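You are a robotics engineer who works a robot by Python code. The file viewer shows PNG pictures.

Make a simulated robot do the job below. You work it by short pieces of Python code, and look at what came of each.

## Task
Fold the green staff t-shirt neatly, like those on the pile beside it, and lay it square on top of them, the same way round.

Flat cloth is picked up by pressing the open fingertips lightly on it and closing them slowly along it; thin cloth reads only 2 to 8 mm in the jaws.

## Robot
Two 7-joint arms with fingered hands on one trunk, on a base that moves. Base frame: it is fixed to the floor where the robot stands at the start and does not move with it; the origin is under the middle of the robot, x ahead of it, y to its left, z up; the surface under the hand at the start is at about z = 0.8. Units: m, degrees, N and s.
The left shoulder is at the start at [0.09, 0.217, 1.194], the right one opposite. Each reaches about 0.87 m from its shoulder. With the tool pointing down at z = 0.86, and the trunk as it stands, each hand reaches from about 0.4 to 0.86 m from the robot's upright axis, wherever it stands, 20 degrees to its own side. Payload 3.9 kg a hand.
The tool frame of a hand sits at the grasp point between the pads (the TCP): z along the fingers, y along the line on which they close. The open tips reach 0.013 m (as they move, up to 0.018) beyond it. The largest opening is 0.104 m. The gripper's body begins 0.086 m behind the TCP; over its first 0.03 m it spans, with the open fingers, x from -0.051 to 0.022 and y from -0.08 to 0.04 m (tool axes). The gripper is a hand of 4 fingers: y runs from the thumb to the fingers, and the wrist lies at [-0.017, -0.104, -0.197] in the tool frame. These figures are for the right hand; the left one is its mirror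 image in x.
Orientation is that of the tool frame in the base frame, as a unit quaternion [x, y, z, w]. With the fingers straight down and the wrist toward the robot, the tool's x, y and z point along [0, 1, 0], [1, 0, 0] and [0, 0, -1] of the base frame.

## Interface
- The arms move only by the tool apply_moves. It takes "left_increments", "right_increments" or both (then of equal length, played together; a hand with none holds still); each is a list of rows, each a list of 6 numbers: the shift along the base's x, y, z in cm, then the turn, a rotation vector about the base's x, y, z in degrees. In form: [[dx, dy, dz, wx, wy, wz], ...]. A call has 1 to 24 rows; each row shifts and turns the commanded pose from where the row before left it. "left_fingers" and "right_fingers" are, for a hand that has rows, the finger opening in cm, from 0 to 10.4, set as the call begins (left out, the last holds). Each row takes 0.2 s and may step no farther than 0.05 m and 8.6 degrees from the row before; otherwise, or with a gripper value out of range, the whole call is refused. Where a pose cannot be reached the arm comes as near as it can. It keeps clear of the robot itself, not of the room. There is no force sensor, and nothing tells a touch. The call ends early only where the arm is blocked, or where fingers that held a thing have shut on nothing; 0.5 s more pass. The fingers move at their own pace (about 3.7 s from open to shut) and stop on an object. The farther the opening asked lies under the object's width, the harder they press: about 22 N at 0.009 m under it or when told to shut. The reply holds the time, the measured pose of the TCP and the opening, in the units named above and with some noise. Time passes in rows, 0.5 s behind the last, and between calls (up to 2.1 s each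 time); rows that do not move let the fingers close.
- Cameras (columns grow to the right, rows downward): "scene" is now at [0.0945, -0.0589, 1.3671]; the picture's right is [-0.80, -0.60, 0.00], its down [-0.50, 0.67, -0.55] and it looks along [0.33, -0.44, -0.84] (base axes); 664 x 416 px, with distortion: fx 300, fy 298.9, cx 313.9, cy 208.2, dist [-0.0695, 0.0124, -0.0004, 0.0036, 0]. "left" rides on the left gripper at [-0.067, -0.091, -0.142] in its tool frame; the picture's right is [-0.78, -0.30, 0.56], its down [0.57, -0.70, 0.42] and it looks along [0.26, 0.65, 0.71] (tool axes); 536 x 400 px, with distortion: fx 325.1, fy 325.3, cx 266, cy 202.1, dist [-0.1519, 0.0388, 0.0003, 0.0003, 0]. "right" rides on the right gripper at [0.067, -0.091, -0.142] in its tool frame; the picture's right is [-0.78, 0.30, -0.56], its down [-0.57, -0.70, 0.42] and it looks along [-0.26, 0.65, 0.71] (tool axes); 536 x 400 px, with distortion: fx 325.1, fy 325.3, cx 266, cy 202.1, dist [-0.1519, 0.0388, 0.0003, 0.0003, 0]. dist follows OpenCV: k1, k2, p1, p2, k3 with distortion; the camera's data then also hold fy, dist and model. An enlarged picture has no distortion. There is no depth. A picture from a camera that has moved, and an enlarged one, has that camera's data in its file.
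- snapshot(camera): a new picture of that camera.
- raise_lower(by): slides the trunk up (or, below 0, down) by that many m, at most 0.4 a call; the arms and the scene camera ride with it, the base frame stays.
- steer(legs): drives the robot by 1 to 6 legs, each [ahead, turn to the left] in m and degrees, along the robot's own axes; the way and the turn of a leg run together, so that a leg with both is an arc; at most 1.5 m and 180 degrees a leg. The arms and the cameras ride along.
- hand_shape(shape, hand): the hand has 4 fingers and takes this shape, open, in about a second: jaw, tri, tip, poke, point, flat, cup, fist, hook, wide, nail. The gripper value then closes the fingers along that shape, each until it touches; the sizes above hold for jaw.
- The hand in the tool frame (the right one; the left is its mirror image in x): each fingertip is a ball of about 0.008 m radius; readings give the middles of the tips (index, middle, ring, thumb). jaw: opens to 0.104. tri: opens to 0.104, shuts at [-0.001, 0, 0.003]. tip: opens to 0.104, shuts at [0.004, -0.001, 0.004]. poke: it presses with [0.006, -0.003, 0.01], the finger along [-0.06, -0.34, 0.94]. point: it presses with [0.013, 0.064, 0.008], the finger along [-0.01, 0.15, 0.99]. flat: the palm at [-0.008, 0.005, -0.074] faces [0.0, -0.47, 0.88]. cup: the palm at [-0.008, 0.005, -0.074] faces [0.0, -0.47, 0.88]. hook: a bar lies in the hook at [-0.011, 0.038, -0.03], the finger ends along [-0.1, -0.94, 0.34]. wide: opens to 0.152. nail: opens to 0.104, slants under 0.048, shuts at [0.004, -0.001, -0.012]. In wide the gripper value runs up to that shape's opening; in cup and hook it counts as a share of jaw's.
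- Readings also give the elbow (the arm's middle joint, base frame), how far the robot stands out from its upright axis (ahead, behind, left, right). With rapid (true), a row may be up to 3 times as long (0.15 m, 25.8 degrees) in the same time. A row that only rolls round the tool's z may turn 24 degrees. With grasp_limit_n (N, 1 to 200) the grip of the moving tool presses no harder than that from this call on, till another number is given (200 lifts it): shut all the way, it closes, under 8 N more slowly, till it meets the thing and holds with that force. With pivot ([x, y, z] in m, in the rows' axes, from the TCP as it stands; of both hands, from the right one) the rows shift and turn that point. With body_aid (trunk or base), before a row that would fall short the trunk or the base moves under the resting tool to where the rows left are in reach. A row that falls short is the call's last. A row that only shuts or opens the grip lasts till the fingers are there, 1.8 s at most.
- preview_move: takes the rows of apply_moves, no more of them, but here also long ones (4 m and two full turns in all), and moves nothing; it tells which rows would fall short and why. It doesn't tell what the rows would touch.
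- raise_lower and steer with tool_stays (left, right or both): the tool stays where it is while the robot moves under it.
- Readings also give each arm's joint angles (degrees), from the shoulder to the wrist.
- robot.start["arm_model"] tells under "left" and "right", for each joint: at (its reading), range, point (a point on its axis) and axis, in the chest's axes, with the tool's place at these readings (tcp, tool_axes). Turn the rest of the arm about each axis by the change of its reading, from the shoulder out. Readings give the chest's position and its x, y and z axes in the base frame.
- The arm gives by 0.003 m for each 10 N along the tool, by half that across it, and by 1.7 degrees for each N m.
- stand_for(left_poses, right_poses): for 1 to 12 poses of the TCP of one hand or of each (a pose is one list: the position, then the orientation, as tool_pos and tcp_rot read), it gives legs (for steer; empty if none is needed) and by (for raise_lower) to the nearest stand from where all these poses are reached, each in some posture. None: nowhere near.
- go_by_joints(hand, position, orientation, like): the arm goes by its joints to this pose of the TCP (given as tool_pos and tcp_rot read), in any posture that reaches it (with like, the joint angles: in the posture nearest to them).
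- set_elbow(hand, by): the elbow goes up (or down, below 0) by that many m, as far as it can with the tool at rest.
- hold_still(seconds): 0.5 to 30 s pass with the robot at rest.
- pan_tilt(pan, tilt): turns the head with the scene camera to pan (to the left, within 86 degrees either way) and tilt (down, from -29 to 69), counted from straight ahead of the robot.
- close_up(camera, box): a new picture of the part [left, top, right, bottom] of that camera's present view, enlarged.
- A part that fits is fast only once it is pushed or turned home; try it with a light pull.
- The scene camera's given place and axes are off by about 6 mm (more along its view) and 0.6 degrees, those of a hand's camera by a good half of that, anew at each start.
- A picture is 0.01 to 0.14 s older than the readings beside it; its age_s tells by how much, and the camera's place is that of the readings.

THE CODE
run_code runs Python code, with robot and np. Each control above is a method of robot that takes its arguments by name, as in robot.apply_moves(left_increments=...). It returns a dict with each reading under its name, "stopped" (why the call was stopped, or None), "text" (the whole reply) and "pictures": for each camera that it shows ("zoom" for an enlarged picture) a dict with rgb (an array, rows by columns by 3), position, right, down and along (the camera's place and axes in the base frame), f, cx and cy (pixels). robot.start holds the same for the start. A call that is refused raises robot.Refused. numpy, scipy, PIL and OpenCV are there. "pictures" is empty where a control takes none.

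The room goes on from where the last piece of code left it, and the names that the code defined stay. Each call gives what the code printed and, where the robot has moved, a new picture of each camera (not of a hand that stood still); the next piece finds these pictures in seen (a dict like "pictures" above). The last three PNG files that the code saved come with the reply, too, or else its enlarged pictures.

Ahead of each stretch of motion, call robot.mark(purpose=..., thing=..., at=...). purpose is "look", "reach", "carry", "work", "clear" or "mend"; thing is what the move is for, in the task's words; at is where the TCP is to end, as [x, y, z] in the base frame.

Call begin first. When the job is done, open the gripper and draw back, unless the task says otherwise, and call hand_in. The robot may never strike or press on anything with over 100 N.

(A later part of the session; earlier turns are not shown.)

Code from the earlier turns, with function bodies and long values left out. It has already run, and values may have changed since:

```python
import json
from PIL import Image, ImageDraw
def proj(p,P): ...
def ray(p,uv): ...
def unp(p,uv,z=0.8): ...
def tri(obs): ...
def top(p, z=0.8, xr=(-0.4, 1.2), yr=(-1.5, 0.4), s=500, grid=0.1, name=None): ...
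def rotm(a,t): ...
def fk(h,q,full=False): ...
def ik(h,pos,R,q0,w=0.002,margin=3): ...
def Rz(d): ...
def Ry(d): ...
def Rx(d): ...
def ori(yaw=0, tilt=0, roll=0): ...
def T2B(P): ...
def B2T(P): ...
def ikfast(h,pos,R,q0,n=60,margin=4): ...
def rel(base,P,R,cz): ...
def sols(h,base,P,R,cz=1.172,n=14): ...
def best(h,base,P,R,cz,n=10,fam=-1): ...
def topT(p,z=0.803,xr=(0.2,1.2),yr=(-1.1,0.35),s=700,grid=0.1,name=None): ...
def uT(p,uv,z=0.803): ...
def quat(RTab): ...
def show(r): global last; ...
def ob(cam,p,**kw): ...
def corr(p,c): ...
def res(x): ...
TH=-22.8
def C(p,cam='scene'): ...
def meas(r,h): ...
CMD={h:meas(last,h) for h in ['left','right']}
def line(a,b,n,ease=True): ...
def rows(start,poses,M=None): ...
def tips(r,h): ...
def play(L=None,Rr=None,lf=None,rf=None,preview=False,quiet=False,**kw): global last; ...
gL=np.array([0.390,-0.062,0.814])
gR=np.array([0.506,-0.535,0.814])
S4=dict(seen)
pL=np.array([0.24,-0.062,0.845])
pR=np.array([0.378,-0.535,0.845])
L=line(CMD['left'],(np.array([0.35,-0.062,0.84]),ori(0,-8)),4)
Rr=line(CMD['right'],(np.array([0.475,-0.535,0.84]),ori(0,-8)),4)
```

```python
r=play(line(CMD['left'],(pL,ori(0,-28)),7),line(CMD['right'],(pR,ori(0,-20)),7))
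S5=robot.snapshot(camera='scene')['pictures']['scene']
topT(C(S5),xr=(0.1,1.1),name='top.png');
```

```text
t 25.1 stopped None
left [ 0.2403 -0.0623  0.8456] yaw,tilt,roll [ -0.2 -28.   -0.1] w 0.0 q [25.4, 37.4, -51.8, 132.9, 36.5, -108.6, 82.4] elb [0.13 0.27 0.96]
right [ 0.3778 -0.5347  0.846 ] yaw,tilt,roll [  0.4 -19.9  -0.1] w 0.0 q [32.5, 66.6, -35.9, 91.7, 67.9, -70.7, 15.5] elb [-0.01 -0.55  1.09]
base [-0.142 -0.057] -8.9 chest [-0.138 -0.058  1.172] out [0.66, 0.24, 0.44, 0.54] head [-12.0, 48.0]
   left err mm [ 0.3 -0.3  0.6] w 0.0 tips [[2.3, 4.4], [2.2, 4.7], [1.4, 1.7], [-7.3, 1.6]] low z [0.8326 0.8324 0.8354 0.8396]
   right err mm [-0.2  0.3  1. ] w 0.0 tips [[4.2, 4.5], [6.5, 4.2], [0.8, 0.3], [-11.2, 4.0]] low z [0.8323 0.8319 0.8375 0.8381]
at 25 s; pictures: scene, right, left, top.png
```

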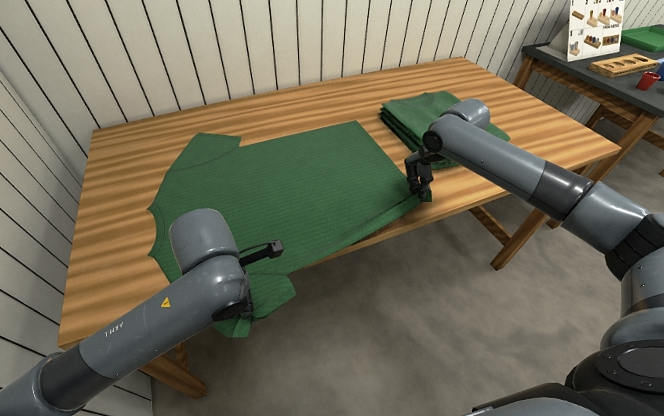

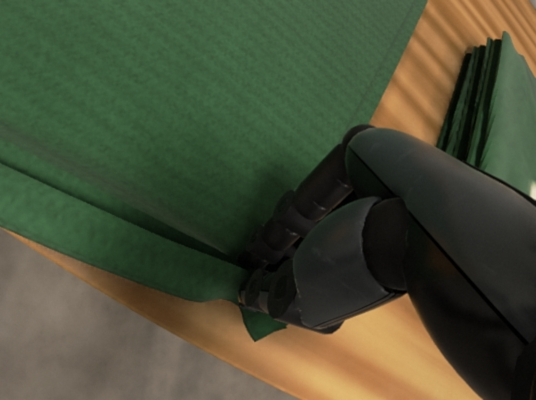

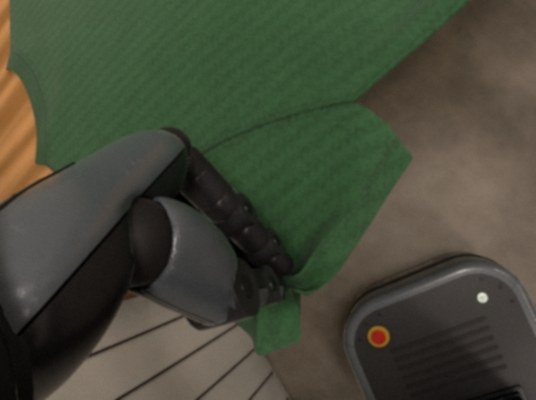

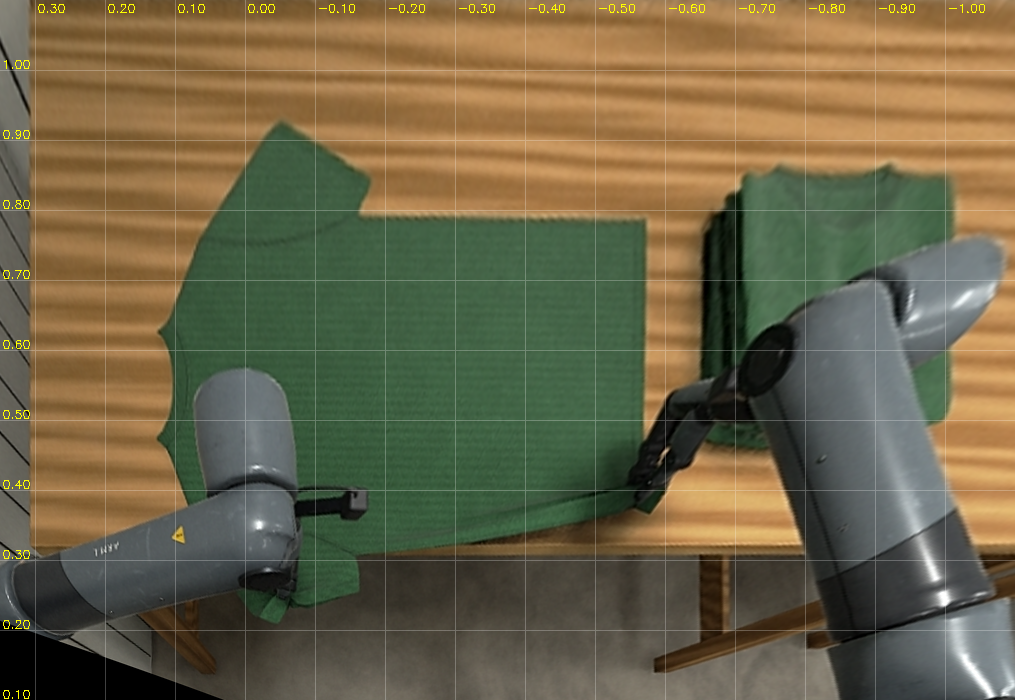

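```python
n=14
L=[];Rr=[]
for i in range(1,n+1):
    s=i/n;s=0.5*s+0.5*(3*s*s-2*s**3);a=np.pi*s
    L.append((np.array([0.24+(0.57-0.24)*(1-np.cos(a))/2,-0.062,0.845+0.095*np.sin(a)+0.0*s]),ori(0,-28+3*s)))
    Rr.append((np.array([0.378+(0.435-0.378)*(1-np.cos(a))/2,-0.535,0.845+0.005*np.sin(a)-0.012*s]),ori(0,-20-12*s)))
r=play(L,Rr,preview=True)
if 'every row is in reach' in r['text']:
    robot.mark(purpose='work',thing='green staff t-shirt: fold the near side in',at=T2B(L[-1][0]).tolist())
    r=play(L,Rr)
    S6=robot.snapshot(camera='scene')['pictures']['scene']
    topT(C(S6),xr=(0.1,1.1),name='top.png');
```

```text
every row is in reach
left fingertips at the last pose, as now bent (base frame): [[0.499, -0.284, 0.841], [0.505, -0.268, 0.84], [0.513, -0.251, 0.844], [0.495, -0.272, 0.847]]
right fingertips at the last pose, as now bent (base frame): [[0.197, -0.655, 0.828], [0.192, -0.673, 0.827], [0.182, -0.688, 0.832], [0.182, -0.659, 0.836]]
t 30.2 stopped None
left [ 0.5696 -0.0628  0.8455] yaw,tilt,roll [  0.  -25.   -0.2] w 0.0 q [67.1, 25.1, -59.7, 53.6, 60.5, -77.3, 48.5] elb [0.26 0.14 1.1 ]
right [ 0.4345 -0.5354  0.8332] yaw,tilt,roll [ -0.1 -31.8  -0.2] w 0.0 q [53.5, 48.0, -45.9, 57.1, 68.2, -81.1, 4.2] elb [ 0.1  -0.49  1.09]
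base [-0.142 -0.057] -8.9 chest [-0.138 -0.058  1.173] out [0.78, 0.24, 0.34, 0.46] head [-12.0, 48.0]
   left err mm [-0.4 -0.8  0.5] w 0.0 tips [[2.3, 4.4], [2.2, 4.7], [1.4, 1.7], [-7.3, 1.6]] low z [0.8326 0.8323 0.8353 0.8391]
   right err mm [-0.5 -0.4  0.2] w 0.0 tips [[4.2, 4.0], [6.5, 4.2], [0.8, 0.3], [-11.2, 4.0]] low z [0.8196 0.8182 0.8246 0.8277]
at 30 s; pictures: scene, right, left, top.png
```

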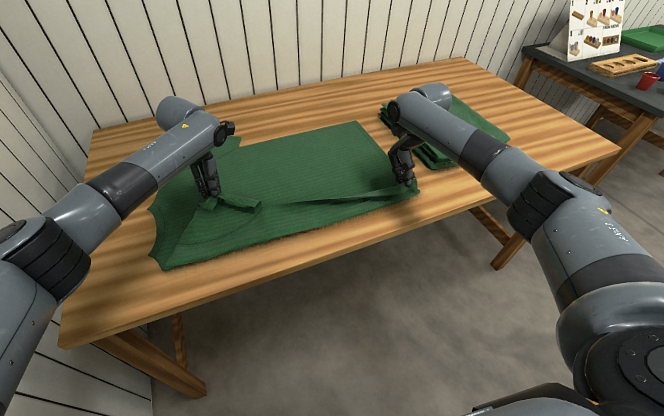

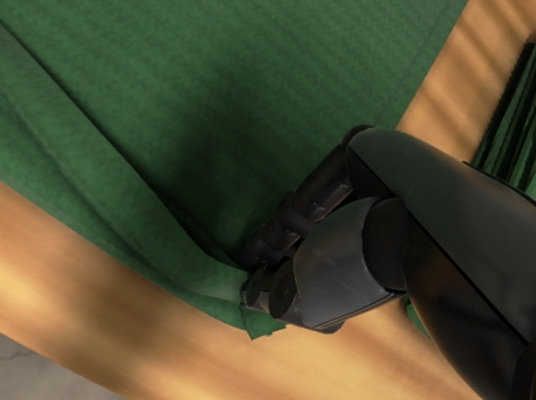

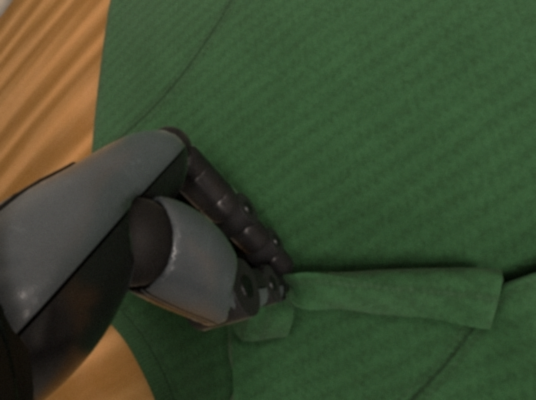

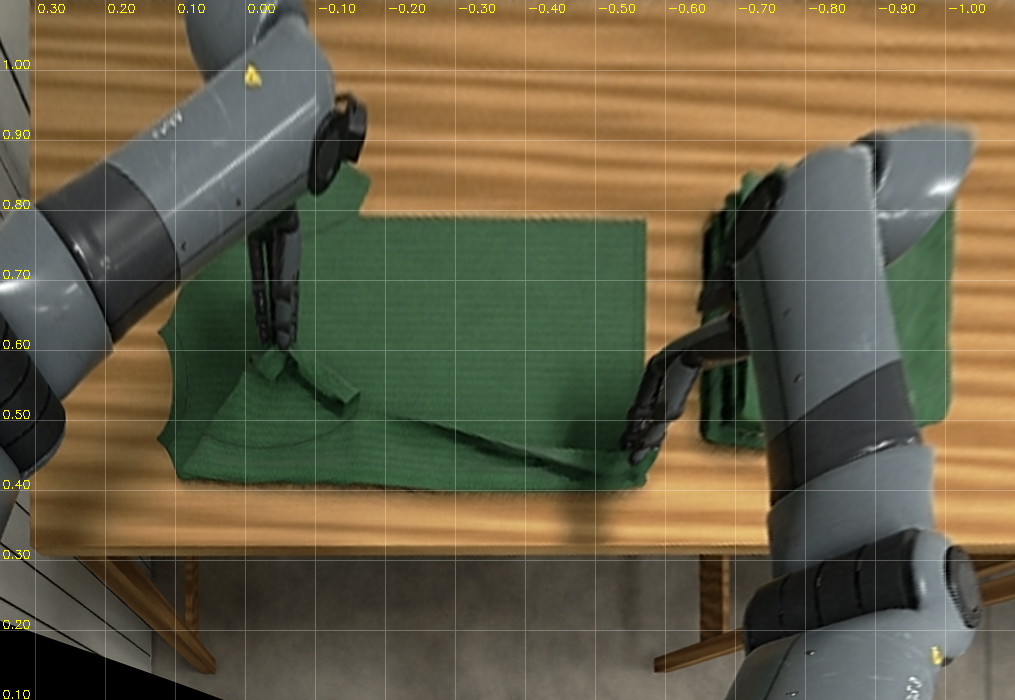

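```python
robot.close_up(camera='scene',box=[280,150,440,250]);robot.close_up(camera='scene',box=[140,170,300,280]);robot.close_up(camera='right',box=[60,160,340,370]);
```

```text
at 30 s; pictures: 049_zoom.png, 050_zoom.png, 051_zoom.png
```

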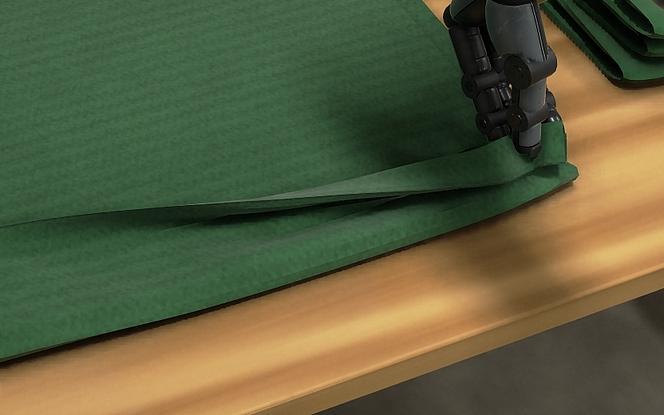

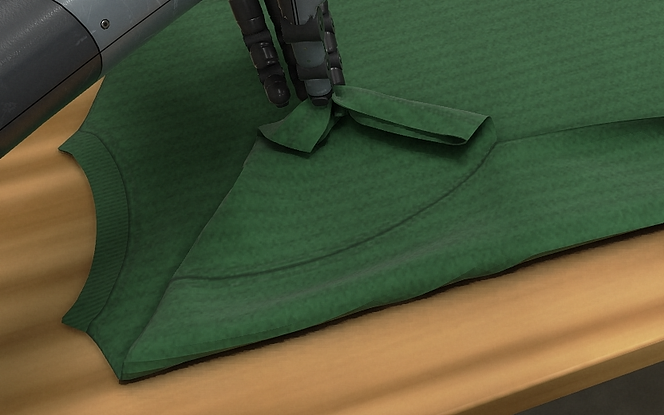

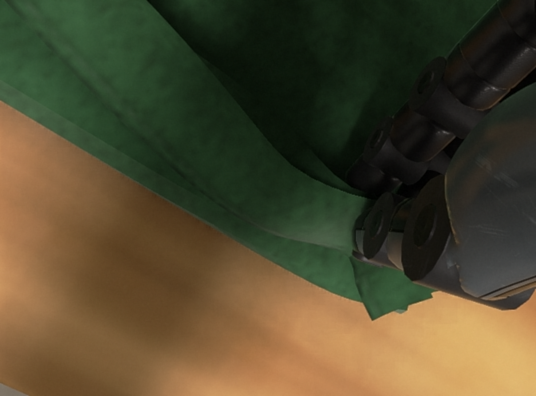

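```python
robot.mark(purpose='clear',thing='green staff t-shirt: let the near flap go',at=T2B([0.445,-0.535,0.828]).tolist())
r=play(line(CMD['left'],(np.array([0.577,-0.062,0.83]),ori(0,-20)),5),line(CMD['right'],(np.array([0.445,-0.535,0.828]),ori(0,-22)),5),3.0,3.0)
robot.close_up(camera='scene',box=[280,150,440,250]);robot.close_up(camera='scene',box=[140,170,300,280]);
```

```text
t 31.8 stopped None
left [ 0.5765 -0.062   0.8299] yaw,tilt,roll [  0.1 -19.8  -0.2] w 0.0306 q [64.4, 26.5, -61.0, 57.5, 55.4, -72.8, 52.1] elb [0.26 0.15 1.08]
right [ 0.444  -0.5354  0.8288] yaw,tilt,roll [  0.1 -21.9  -0.1] w 0.0306 q [46.3, 52.7, -42.2, 68.2, 65.8, -72.2, 7.9] elb [ 0.07 -0.51  1.08]
base [-0.142 -0.057] -8.9 chest [-0.138 -0.058  1.173] out [0.78, 0.24, 0.35, 0.49] head [-12.0, 48.0]
   left err mm [-0.5 -0.  -0.1] w 0.0306 tips [[23.1, 3.9], [23.2, 4.0], [23.6, 0.0], [-23.6, 3.3]] low z [0.8104 0.8102 0.8138 0.8268]
   right err mm [-1.  -0.4  0.8] w 0.0306 tips [[22.8, 4.4], [22.9, 4.5], [23.4, 0.8], [-23.9, 2.3]] low z [0.8082 0.8081 0.8114 0.8276]
at 32 s; pictures: scene, right, left, 053_zoom.png, 054_zoom.png
```

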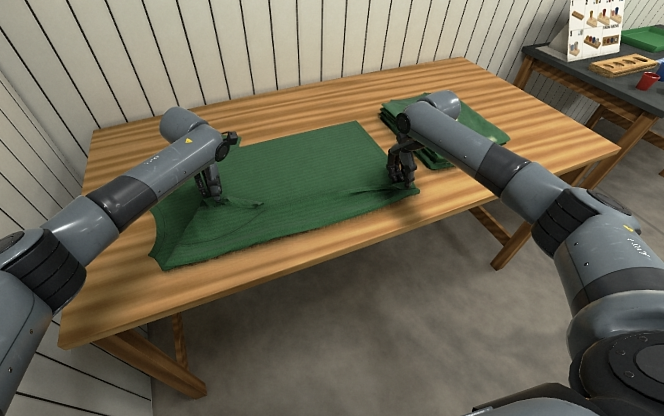

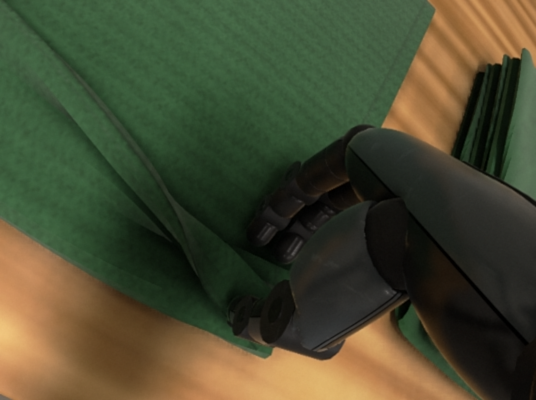

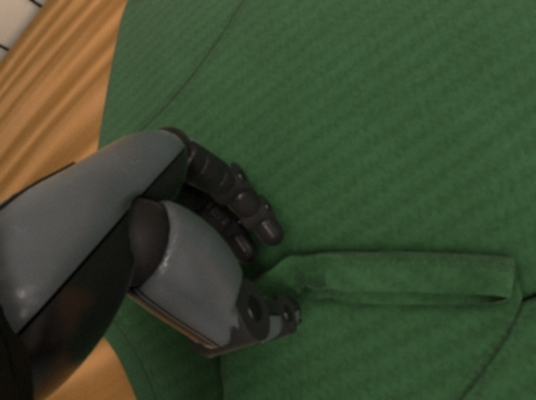

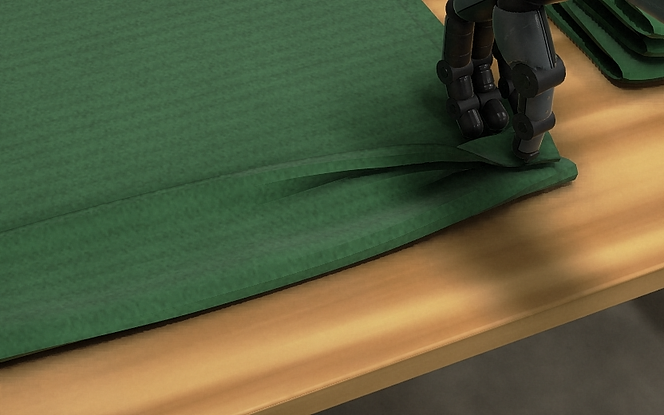

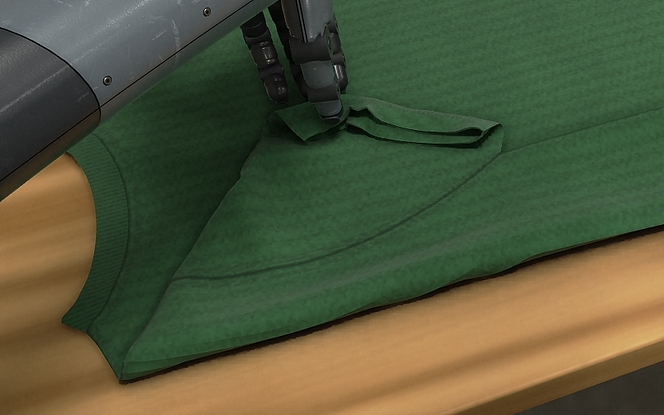

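```python
robot.mark(purpose='work',thing='green staff t-shirt: smooth the near flap out',at=T2B([0.54,-0.54,0.835]).tolist())
L=line(CMD['left'],(np.array([0.578,-0.066,0.825]),ori(0,2)),3,False);L+=line(L[-1],(np.array([0.665,-0.085,0.828]),ori(0,10)),6,False)
Rr=line(CMD['right'],(np.array([0.45,-0.537,0.826]),ori(0,2)),3,False);Rr+=line(Rr[-1],(np.array([0.535,-0.54,0.829]),ori(0,10)),6,False)
L+=line(L[-1],(np.array([0.675,-0.085,0.87]),ori(0,10)),2,False);Rr+=line(Rr[-1],(np.array([0.555,-0.54,0.87]),ori(0,10)),2,False)
r=play(L,Rr)
robot.close_up(camera='scene',box=[280,140,440,240]);robot.close_up(camera='scene',box=[140,160,300,280]);
```

```text
t 34.5 stopped None
left [ 0.6747 -0.0849  0.8703] yaw,tilt,roll [-0.  10.1  0.1] w 0.0306 q [65.6, 23.4, -66.9, 51.6, 28.3, -52.2, 67.7] elb [0.26 0.14 1.08]
right [ 0.5547 -0.5402  0.8697] yaw,tilt,roll [ 0.1  9.8 -0.3] w 0.0306 q [43.8, 49.9, -37.0, 66.7, 56.9, -42.1, 8.5] elb [ 0.07 -0.5   1.06]
base [-0.142 -0.057] -8.9 chest [-0.138 -0.058  1.172] out [0.86, 0.24, 0.33, 0.48] head [-12.0, 48.0]
   left err mm [-0.3  0.1  0.3] w 0.0306 tips [[23.1, 3.9], [23.2, 4.0], [23.6, 0.0], [-23.6, 3.3]] low z [0.8625 0.8624 0.8665 0.8549]
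   right err mm [-0.3 -0.2 -0.3] w 0.0306 tips [[22.8, 4.4], [22.9, 4.5], [23.4, 0.8], [-23.9, 2.3]] low z [0.8612 0.8612 0.8651 0.8554]
at 34 s; pictures: scene, right, left, 057_zoom.png, 058_zoom.png
```

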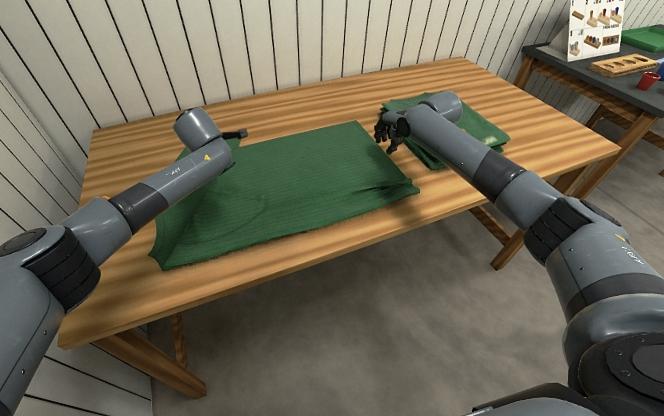

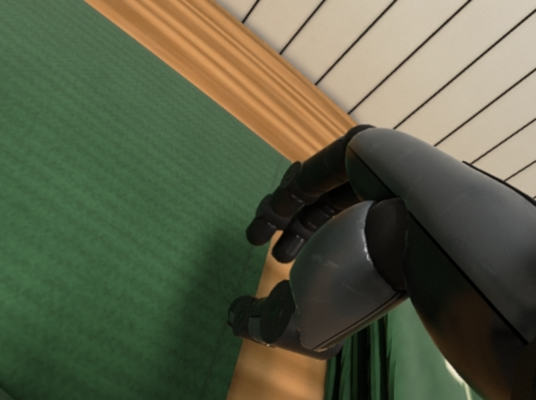

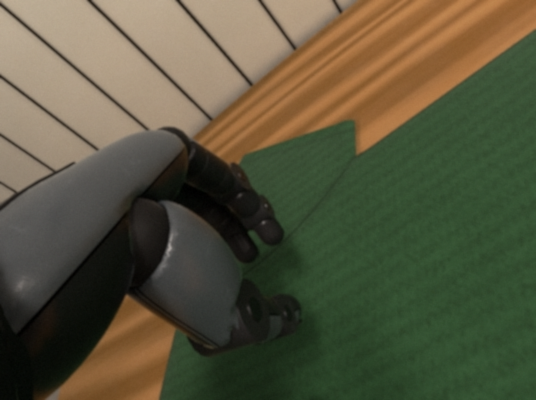

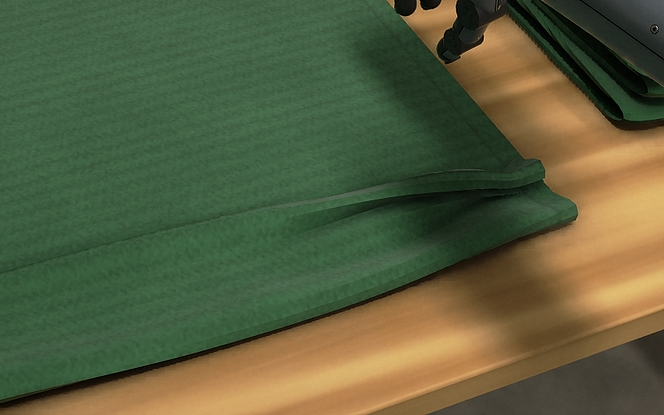

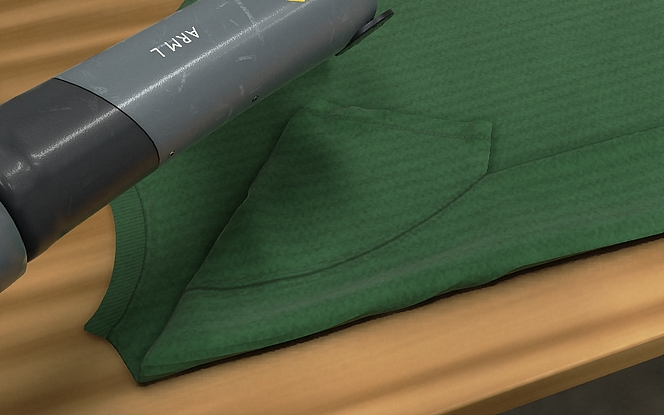

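```python
S7=dict(seen)
z7=robot.close_up(camera='scene',box=[345,160,430,213])['pictures']['zoom']
Image.fromarray(z7['rgb']).resize((1328,830),Image.LANCZOS).save('z.png')
topT(C(z7),z=0.81,xr=(0.35,0.62),yr=(-0.65,-0.3),s=2500,grid=0.05,name='top2.png');
topT(C(S7['scene']),xr=(0.1,1.1),name='top.png');
```

```text
at 34 s; pictures: z.png, top2.png, top.png
```

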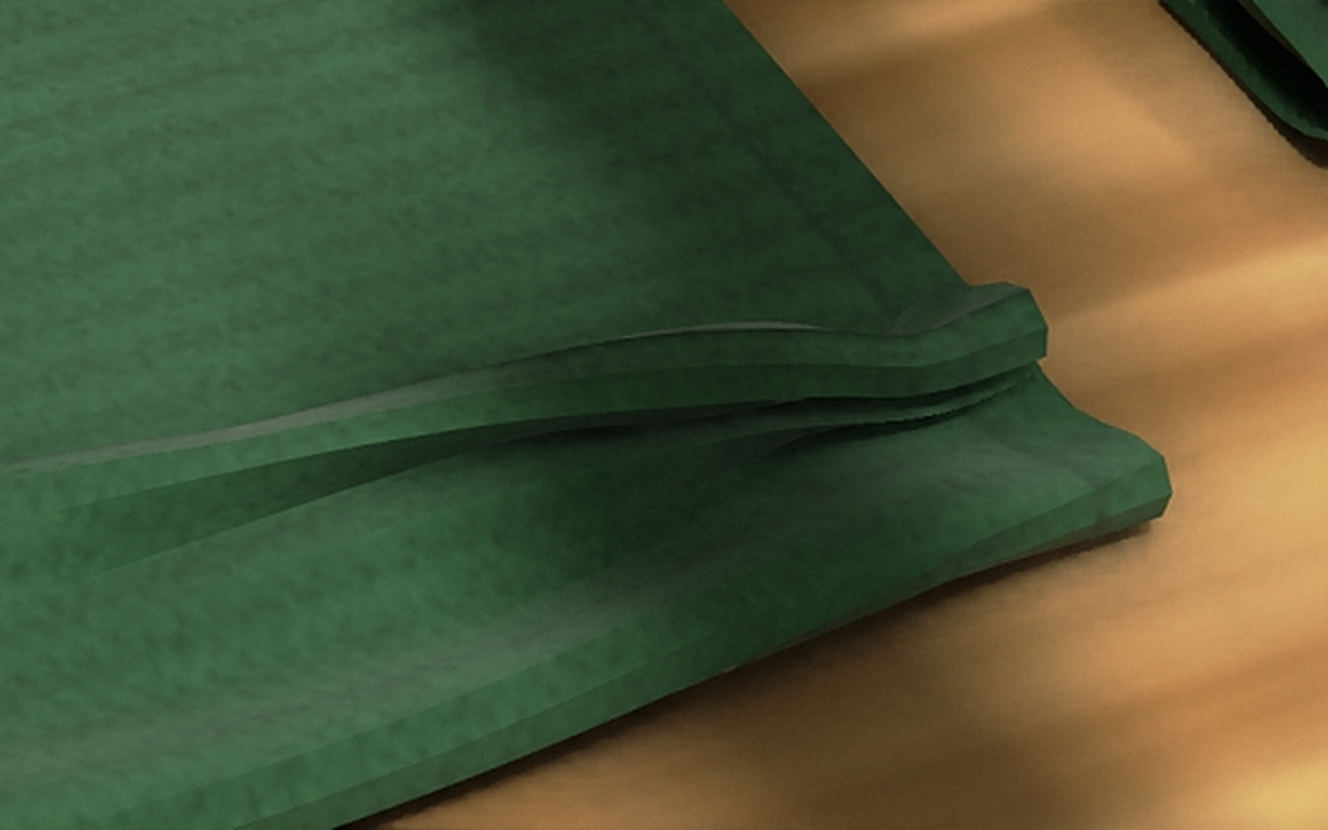

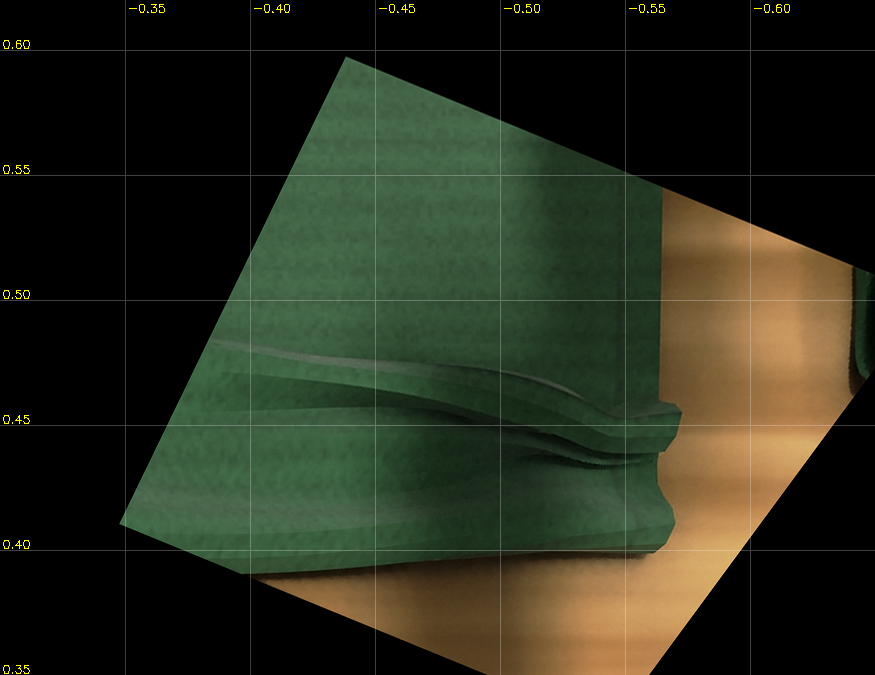

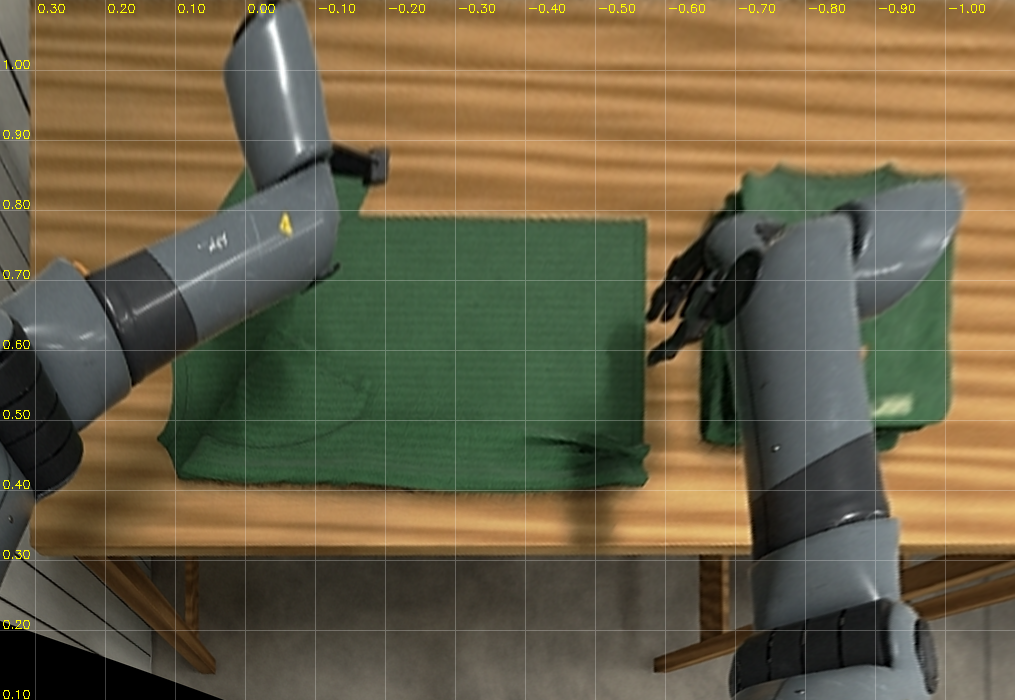

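```python
robot.mark(purpose='mend',thing='green staff t-shirt: pleat at the hem of the near flap',at=T2B([0.435,-0.53,0.852]).tolist())
r=play(None,line(CMD['right'],(np.array([0.435,-0.53,0.852]),ori(0,-20)),6))
zr=robot.close_up(camera='right',box=[100,160,380,370])['pictures']['zoom']
```

```text
t 36.2 stopped None
left [ 0.6745 -0.0852  0.87  ] yaw,tilt,roll [-0.  10.1  0.1] w 0.0306 q [65.6, 23.3, -66.9, 51.5, 28.3, -52.2, 67.7] elb [0.26 0.14 1.08]
right [ 0.4351 -0.5306  0.8516] yaw,tilt,roll [ -0.  -20.   -0.3] w 0.0306 q [44.1, 57.7, -41.2, 76.8, 66.7, -72.3, 11.8] elb [ 0.05 -0.53  1.08]
base [-0.142 -0.057] -8.9 chest [-0.138 -0.058  1.172] out [0.86, 0.24, 0.33, 0.5] head [-12.0, 48.0]
   right err mm [ 0.1 -0.6 -0.4] w 0.0306 tips [[22.8, 4.4], [22.9, 4.5], [23.4, 0.8], [-23.9, 2.3]] low z [0.8316 0.8316 0.835  0.8496]
at 36 s; pictures: scene, right, 062_zoom.png
```

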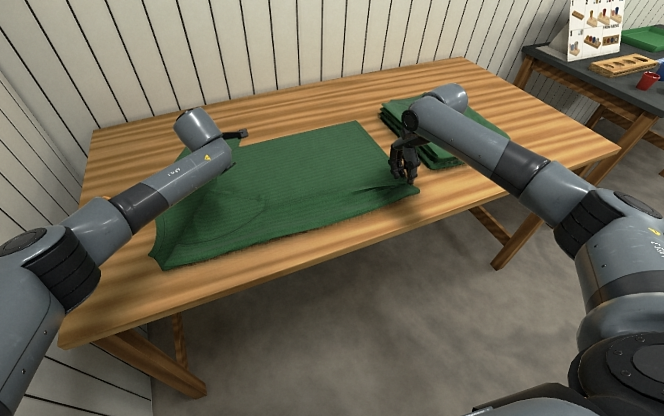

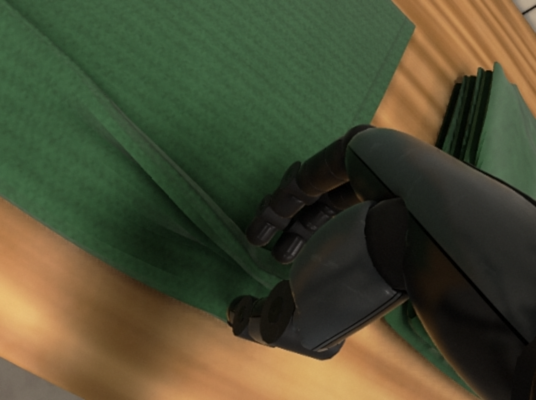

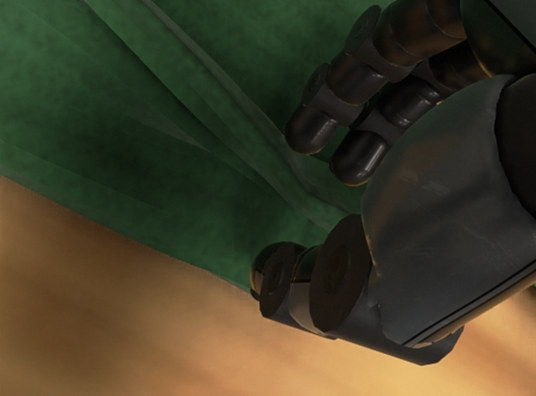

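```python
rr=seen['right']
ims=[]
for z in [0.812,0.822]:
    ims.append(np.hstack([topT(C(z7),z=z,xr=(0.37,0.55),yr=(-0.6,-0.38),s=2500,grid=0.02),topT(C(rr,'right'),z=z,xr=(0.37,0.55),yr=(-0.6,-0.38),s=2500,grid=0.02)]))
Image.fromarray((np.clip(np.vstack(ims)*1.5,0,255)).astype(np.uint8)).save('top2.png')
print(tips(last,'right').round(3))
```

```text
[[ 0.455 -0.521  0.84 ]
 [ 0.455 -0.541  0.84 ]
 [ 0.457 -0.562  0.843]
 [ 0.412 -0.531  0.858]]
at 36 s; pictures: top2.png
```

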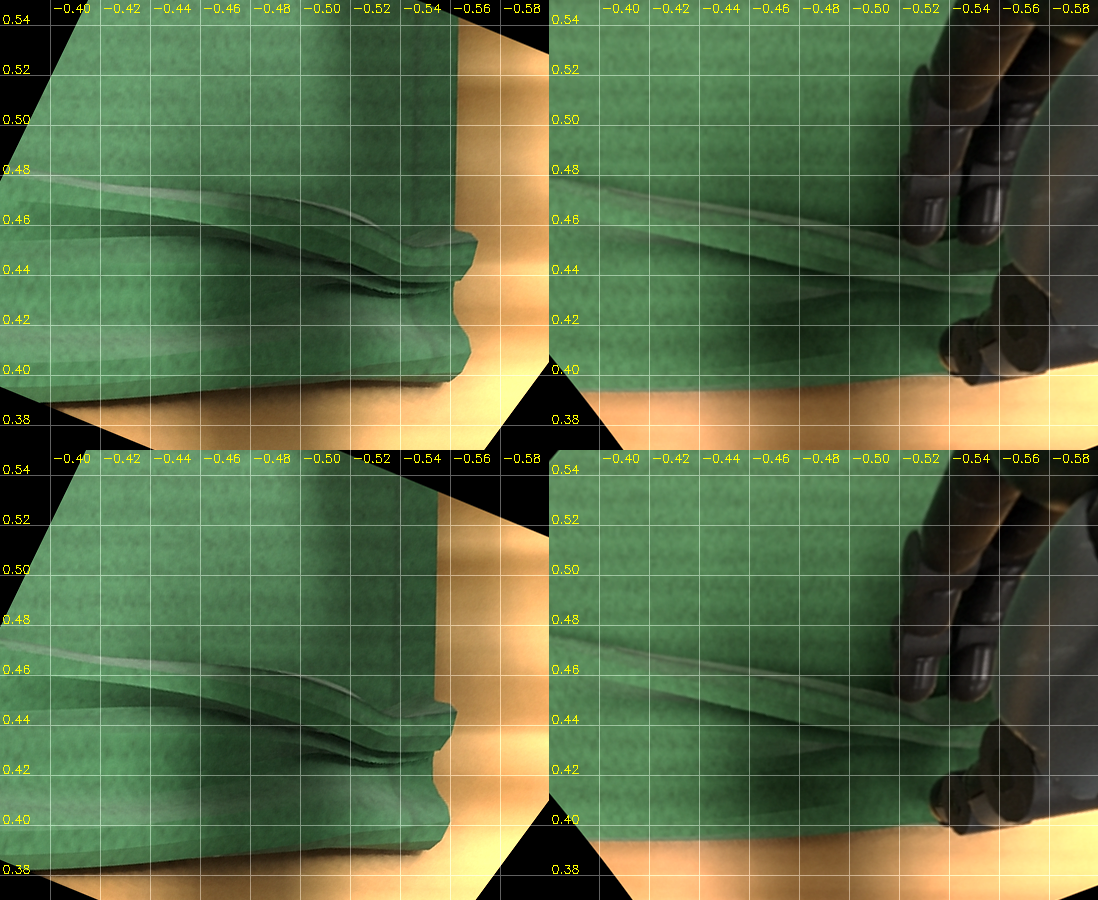

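```python
r=play(None,line(CMD['right'],(np.array([0.434,-0.53,0.8255]),ori(0,-20)),3))
r=play(None,line(CMD['right'],(np.array([0.466,-0.53,0.8245]),ori(0,-20)),5))
zr=robot.close_up(camera='right',box=[100,160,380,370])['pictures']['zoom']
z8=robot.close_up(camera='scene',box=[345,160,430,213])['pictures']['zoom']
```

```text
t 37.2 stopped None
left [ 0.6744 -0.0849  0.8703] yaw,tilt,roll [-0.  10.1  0.1] w 0.0306 q [65.6, 23.4, -66.9, 51.5, 28.3, -52.2, 67.7] elb [0.26 0.14 1.08]
right [ 0.4343 -0.5309  0.8262] yaw,tilt,roll [ -0.  -19.9  -0.4] w 0.0302 q [42.8, 56.0, -42.0, 74.9, 65.5, -69.7, 11.1] elb [ 0.05 -0.52  1.07]
base [-0.142 -0.057] -8.9 chest [-0.138 -0.058  1.172] out [0.86, 0.24, 0.33, 0.5] head [-12.0, 48.0]
   right err mm [ 0.3 -0.9  0.7] w 0.0302 tips [[21.6, 4.0], [22.9, 4.5], [23.5, 0.6], [-23.9, 2.3]] low z [0.807  0.8062 0.8098 0.8242]
t 38.6 stopped None
left [ 0.6746 -0.0849  0.87  ] yaw,tilt,roll [-0.  10.1  0.1] w 0.0306 q [65.6, 23.4, -66.9, 51.5, 28.3, -52.2, 67.7] elb [0.26 0.14 1.08]
right [ 0.4662 -0.5305  0.8244] yaw,tilt,roll [  0.1 -19.9  -0.3] w 0.0304 q [49.2, 49.7, -44.0, 63.0, 65.4, -69.3, 6.9] elb [ 0.09 -0.5   1.08]
base [-0.142 -0.057] -8.9 chest [-0.138 -0.058  1.172] out [0.86, 0.24, 0.33, 0.47] head [-12.0, 48.0]
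   right err mm [ 0.2 -0.5 -0.1] w 0.0304 tips [[23.4, 3.5], [22.9, 4.5], [23.5, 0.6], [-23.9, 2.3]] low z [0.8051 0.8044 0.808  0.8224]
at 39 s; pictures: scene, right, 066_zoom.png, 067_zoom.png
```

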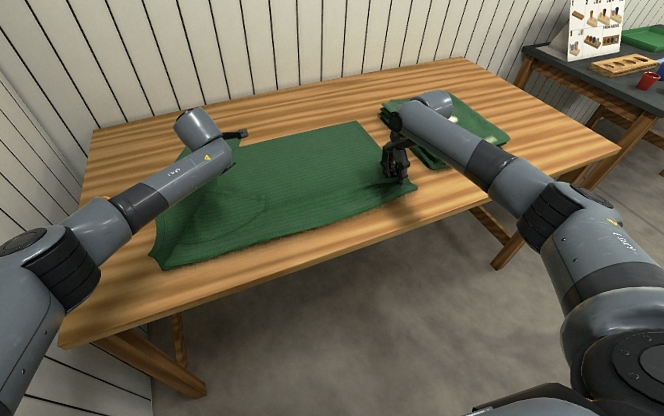

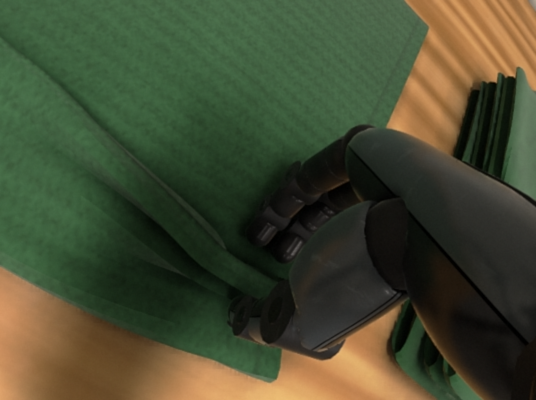

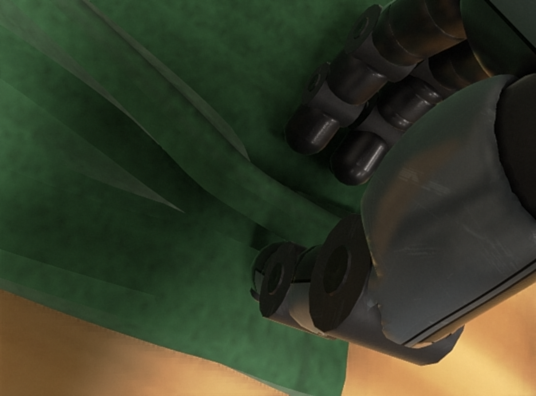

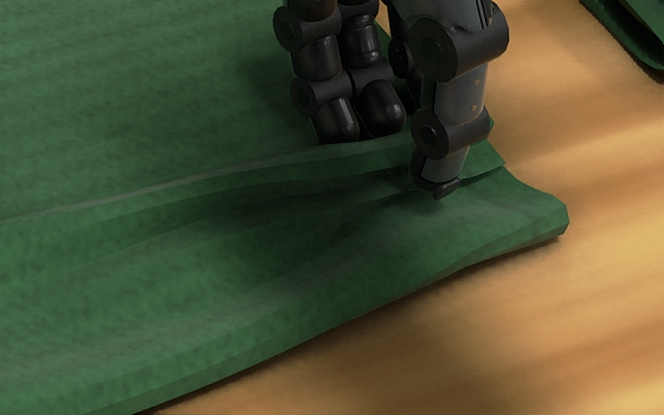

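```python
def big(cam,box,name='z.png',g=1.5,k=1.6):
    p=robot.close_up(camera=cam,box=box)['pictures']['zoom']
    im=Image.fromarray(np.clip(255*(p['rgb']/255.)**(1/g),0,255).astype(np.uint8))
    im.resize((int(im.width*k),int(im.height*k)),Image.LANCZOS).save(name);return p
big('scene',[365,165,425,203],'z1.png');big('right',[110,170,330,340],'z2.png');
a=topT(C(seen['right'],'right'),z=0.815,xr=(0.37,0.57),yr=(-0.6,-0.3),s=2500,grid=0.02)
Image.fromarray(np.clip(a*1.5,0,255).astype(np.uint8)).save('top2.png')
```

```text
at 39 s; pictures: z1.png, z2.png, top2.png
```

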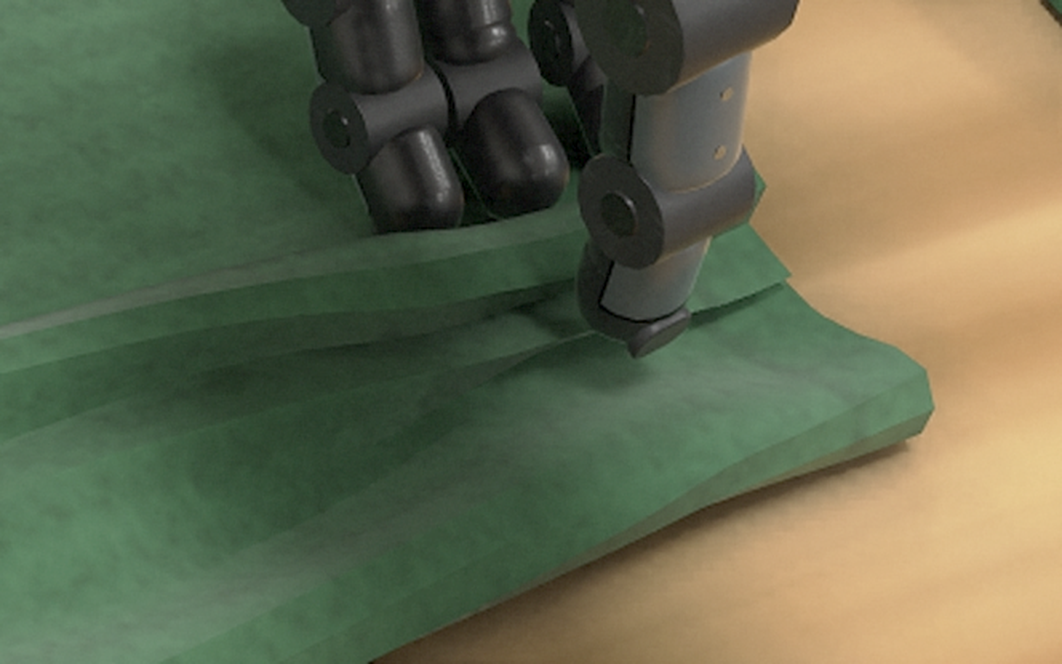

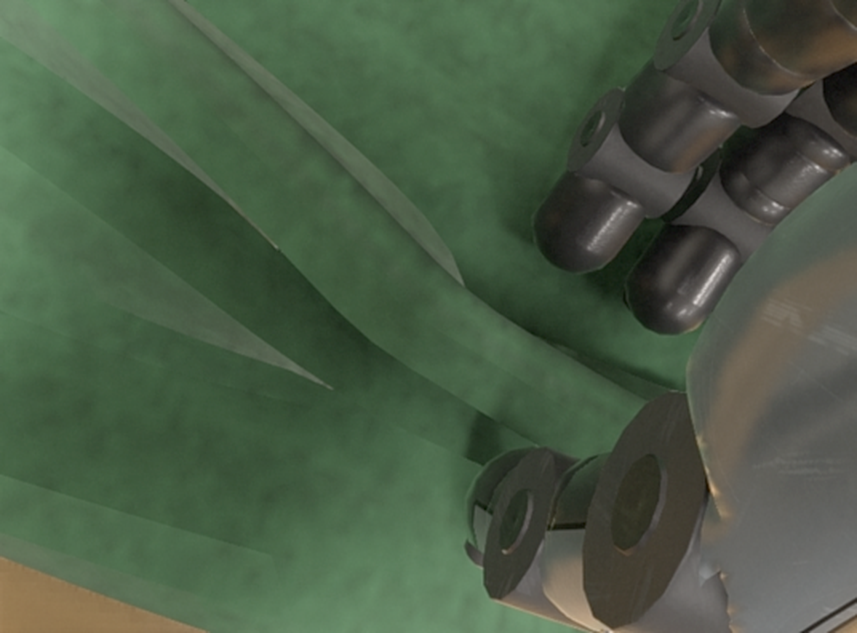

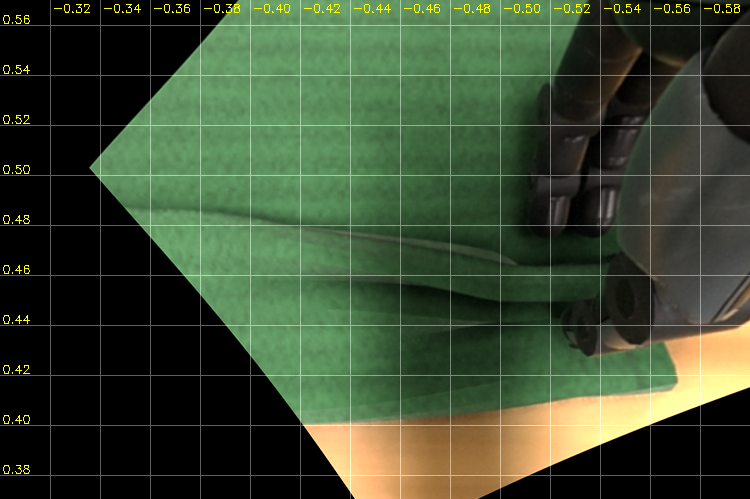

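```python
import glob,os
zl=big('scene',[90,300,250,410],'z1.png',1.3,1.3)
zr_=big('scene',[440,180,600,290],'z2.png',1.3,1.3)
fs=sorted(glob.glob('pics/*_left.json'));print(fs[-8:])
def load(f):
    j=json.load(open(f));p={k:(np.array(v) if isinstance(v,list) else v) for k,v in j.items()};p['rgb']=np.array(Image.open(f.replace('.json','.png')).convert('RGB'));return p
for f in fs[-8:]:
    j=json.load(open(f));print(f,j.get('position'))
```

```text
['pics/035_left.json', 'pics/041_left.json', 'pics/044_left.json', 'pics/048_left.json', 'pics/055_left.json', 'pics/059_left.json', 'pics/063_left.json', 'pics/068_left.json']
pics/035_left.json [0.2216, -0.2328, 0.9545]
pics/041_left.json [0.2071, -0.2271, 0.9936]
pics/044_left.json [0.1584, -0.2069, 1.0137]
pics/048_left.json [0.4544, -0.3305, 1.0133]
pics/055_left.json [0.4472, -0.3273, 0.9952]
pics/059_left.json [0.4574, -0.3571, 0.9947]
pics/063_left.json [0.4571, -0.3573, 0.9944]
pics/068_left.json [0.4571, -0.3571, 0.9945]
at 39 s; pictures: z1.png, z2.png
```

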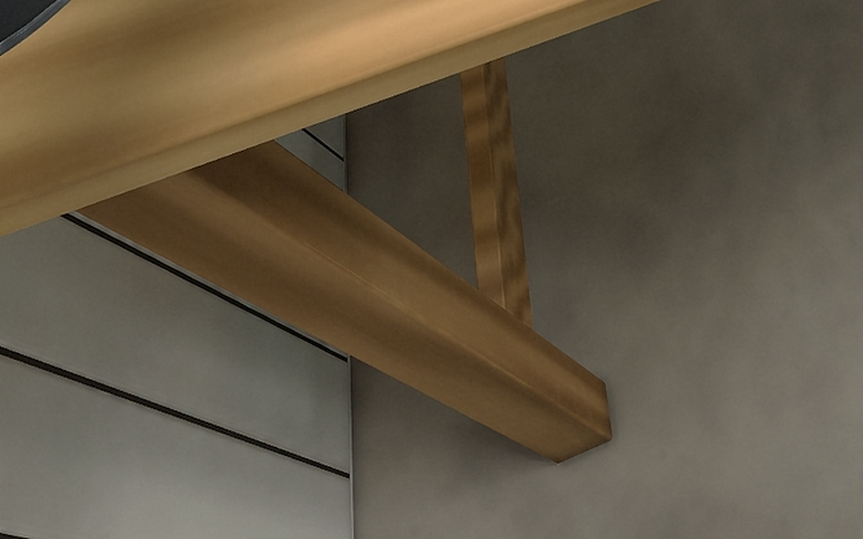

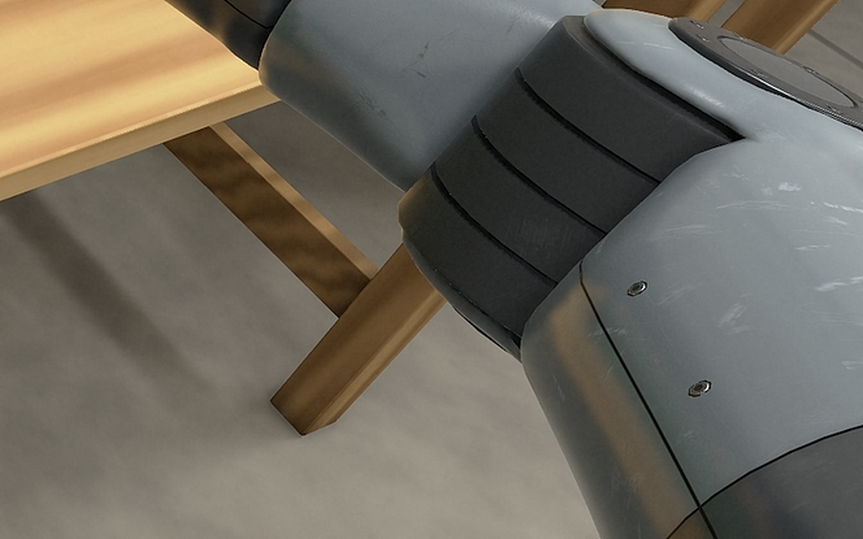

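```python
print('left foot',uT(C(zl),np.array([(611,437),(557,463),(606,385)])/1.3,0.0).tolist())
print('right foot',uT(C(zr_),np.array([(303,435),(271,402),(335,420)])/1.3,0.0).tolist())
pl=load('pics/044_left.json')
for z in [0.2,0.3,0.4]:
    P=uT(C(pl,'left'),[(345,335),(362,295),(470,255),(505,265),(535,295),(365,398),(495,392)],z)
    print(z,((P-[-0.138,-0.058,0])@Rz(-8.9))[:,:2].round(2).tolist())
Image.fromarray(np.clip(255*(pl['rgb'][220:,320:]/255.)**0.6,0,255).astype(np.uint8)).resize((864,720),Image.LANCZOS).save('z1.png')
for nm,p in [('slvFt',None)]: pass
print(uT(C(S5),[(198,132),(241,137),(239,146),(357,121),(147,209),(148,254)]).tolist())
```

```text
left foot [[0.345, 0.24, 0.0], [0.343, 0.288, 0.0], [0.389, 0.238, 0.0]]
right foot [[0.348, -1.263, 0.0], [0.393, -1.261, 0.0], [0.349, -1.31, 0.0]]
0.2 [[0.16, 0.19], [0.24, 0.11], [0.23, -0.15], [0.17, -0.21], [0.09, -0.24], [-0.0, 0.21], [-0.08, -0.07]]
0.3 [[0.19, 0.17], [0.25, 0.1], [0.24, -0.13], [0.2, -0.19], [0.12, -0.21], [0.04, 0.18], [-0.03, -0.07]]
0.4 [[0.21, 0.14], [0.27, 0.08], [0.26, -0.12], [0.22, -0.16], [0.16, -0.18], [0.09, 0.16], [0.03, -0.06]]
[[0.929, -0.05, 0.803], [0.841, -0.18, 0.803], [0.795, -0.163, 0.803], [0.778, -0.573, 0.803], [0.625, 0.123, 0.803], [0.475, 0.125, 0.803]]
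at 39 s; pictures: z1.png
```

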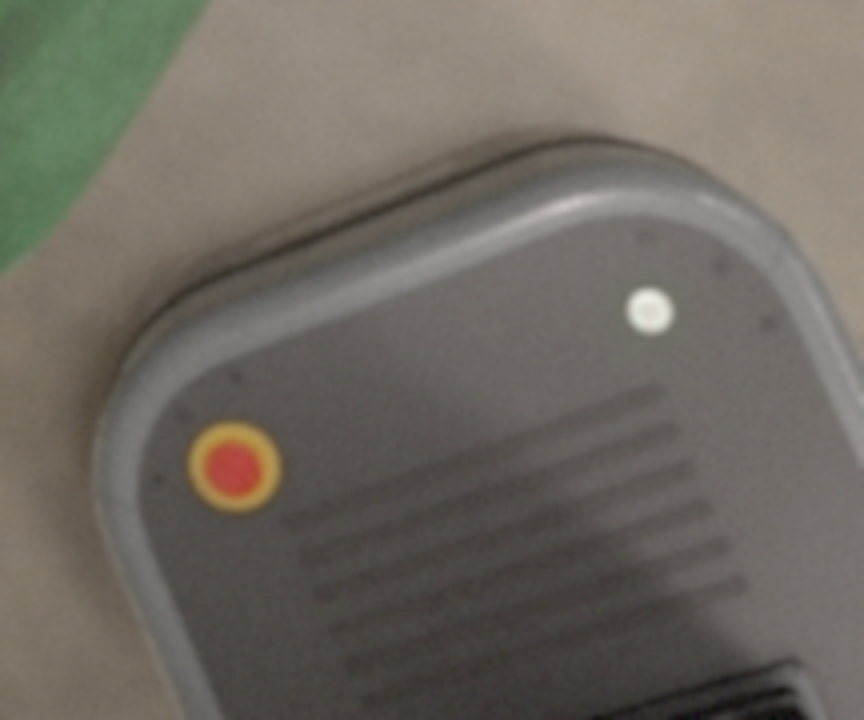

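```python
def basenow():
    c=B2T(last['chest position']);ax=np.array(last['chest axes'])
    return (c[0],c[1],last['robot x, y, heading'][2]-TH),c[2]
def prev(base,cz,L,Rr,full=False):
    b,z=basenow();M=Rz(b[2]-base[2])
    def tr(P): return [(M@(np.array(p)-[base[0],base[1],cz])+[b[0],b[1],z],M@R) for p,R in P]
    a={}
    if L: a['left_increments']=rows(CMD['left'],tr(L))
    if Rr: a['right_increments']=rows(CMD['right'],tr(Rr))
    try: r=robot.preview_move(**a)
    except robot.Refused as e: return 'REFUSED '+str(e)
    t=r['text']
    return t if full else ' | '.join(l for l in t.split('\n') if 'fingertips at' not in l)
A=np.array
for base,cz in [((0.06,-0.115,-14),1.172),((0.09,-0.12,-14),1.172),((0.11,-0.12,-12),1.172)]:
    L=[(A([0.7,-0.07,0.9]),ori()),(A([0.872,-0.07,0.86]),ori()),(A([0.872,-0.07,0.812]),ori()),(A([0.69,-0.07,0.94]),ori(0,15)),(A([0.54,-0.07,0.83]),ori(0,25)),(A([0.47,-0.07,0.83]),ori(0,-10))]
    Rr=[(A([0.7,-0.54,0.9]),ori()),(A([0.764,-0.54,0.86]),ori()),(A([0.764,-0.54,0.812]),ori()),(A([0.68,-0.54,0.86]),ori(0,15)),(A([0.63,-0.54,0.83]),ori(0,30)),(A([0.55,-0.54,0.83]),ori(0,-10))]
    print(base,prev(base,cz,L,Rr))
```

```text
(0.06, -0.115, -14) every row is in reach
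(0.09, -0.12, -14) every row is in reach
(0.11, -0.12, -12) every row is in reach
at 39 s; pictures: scene
```

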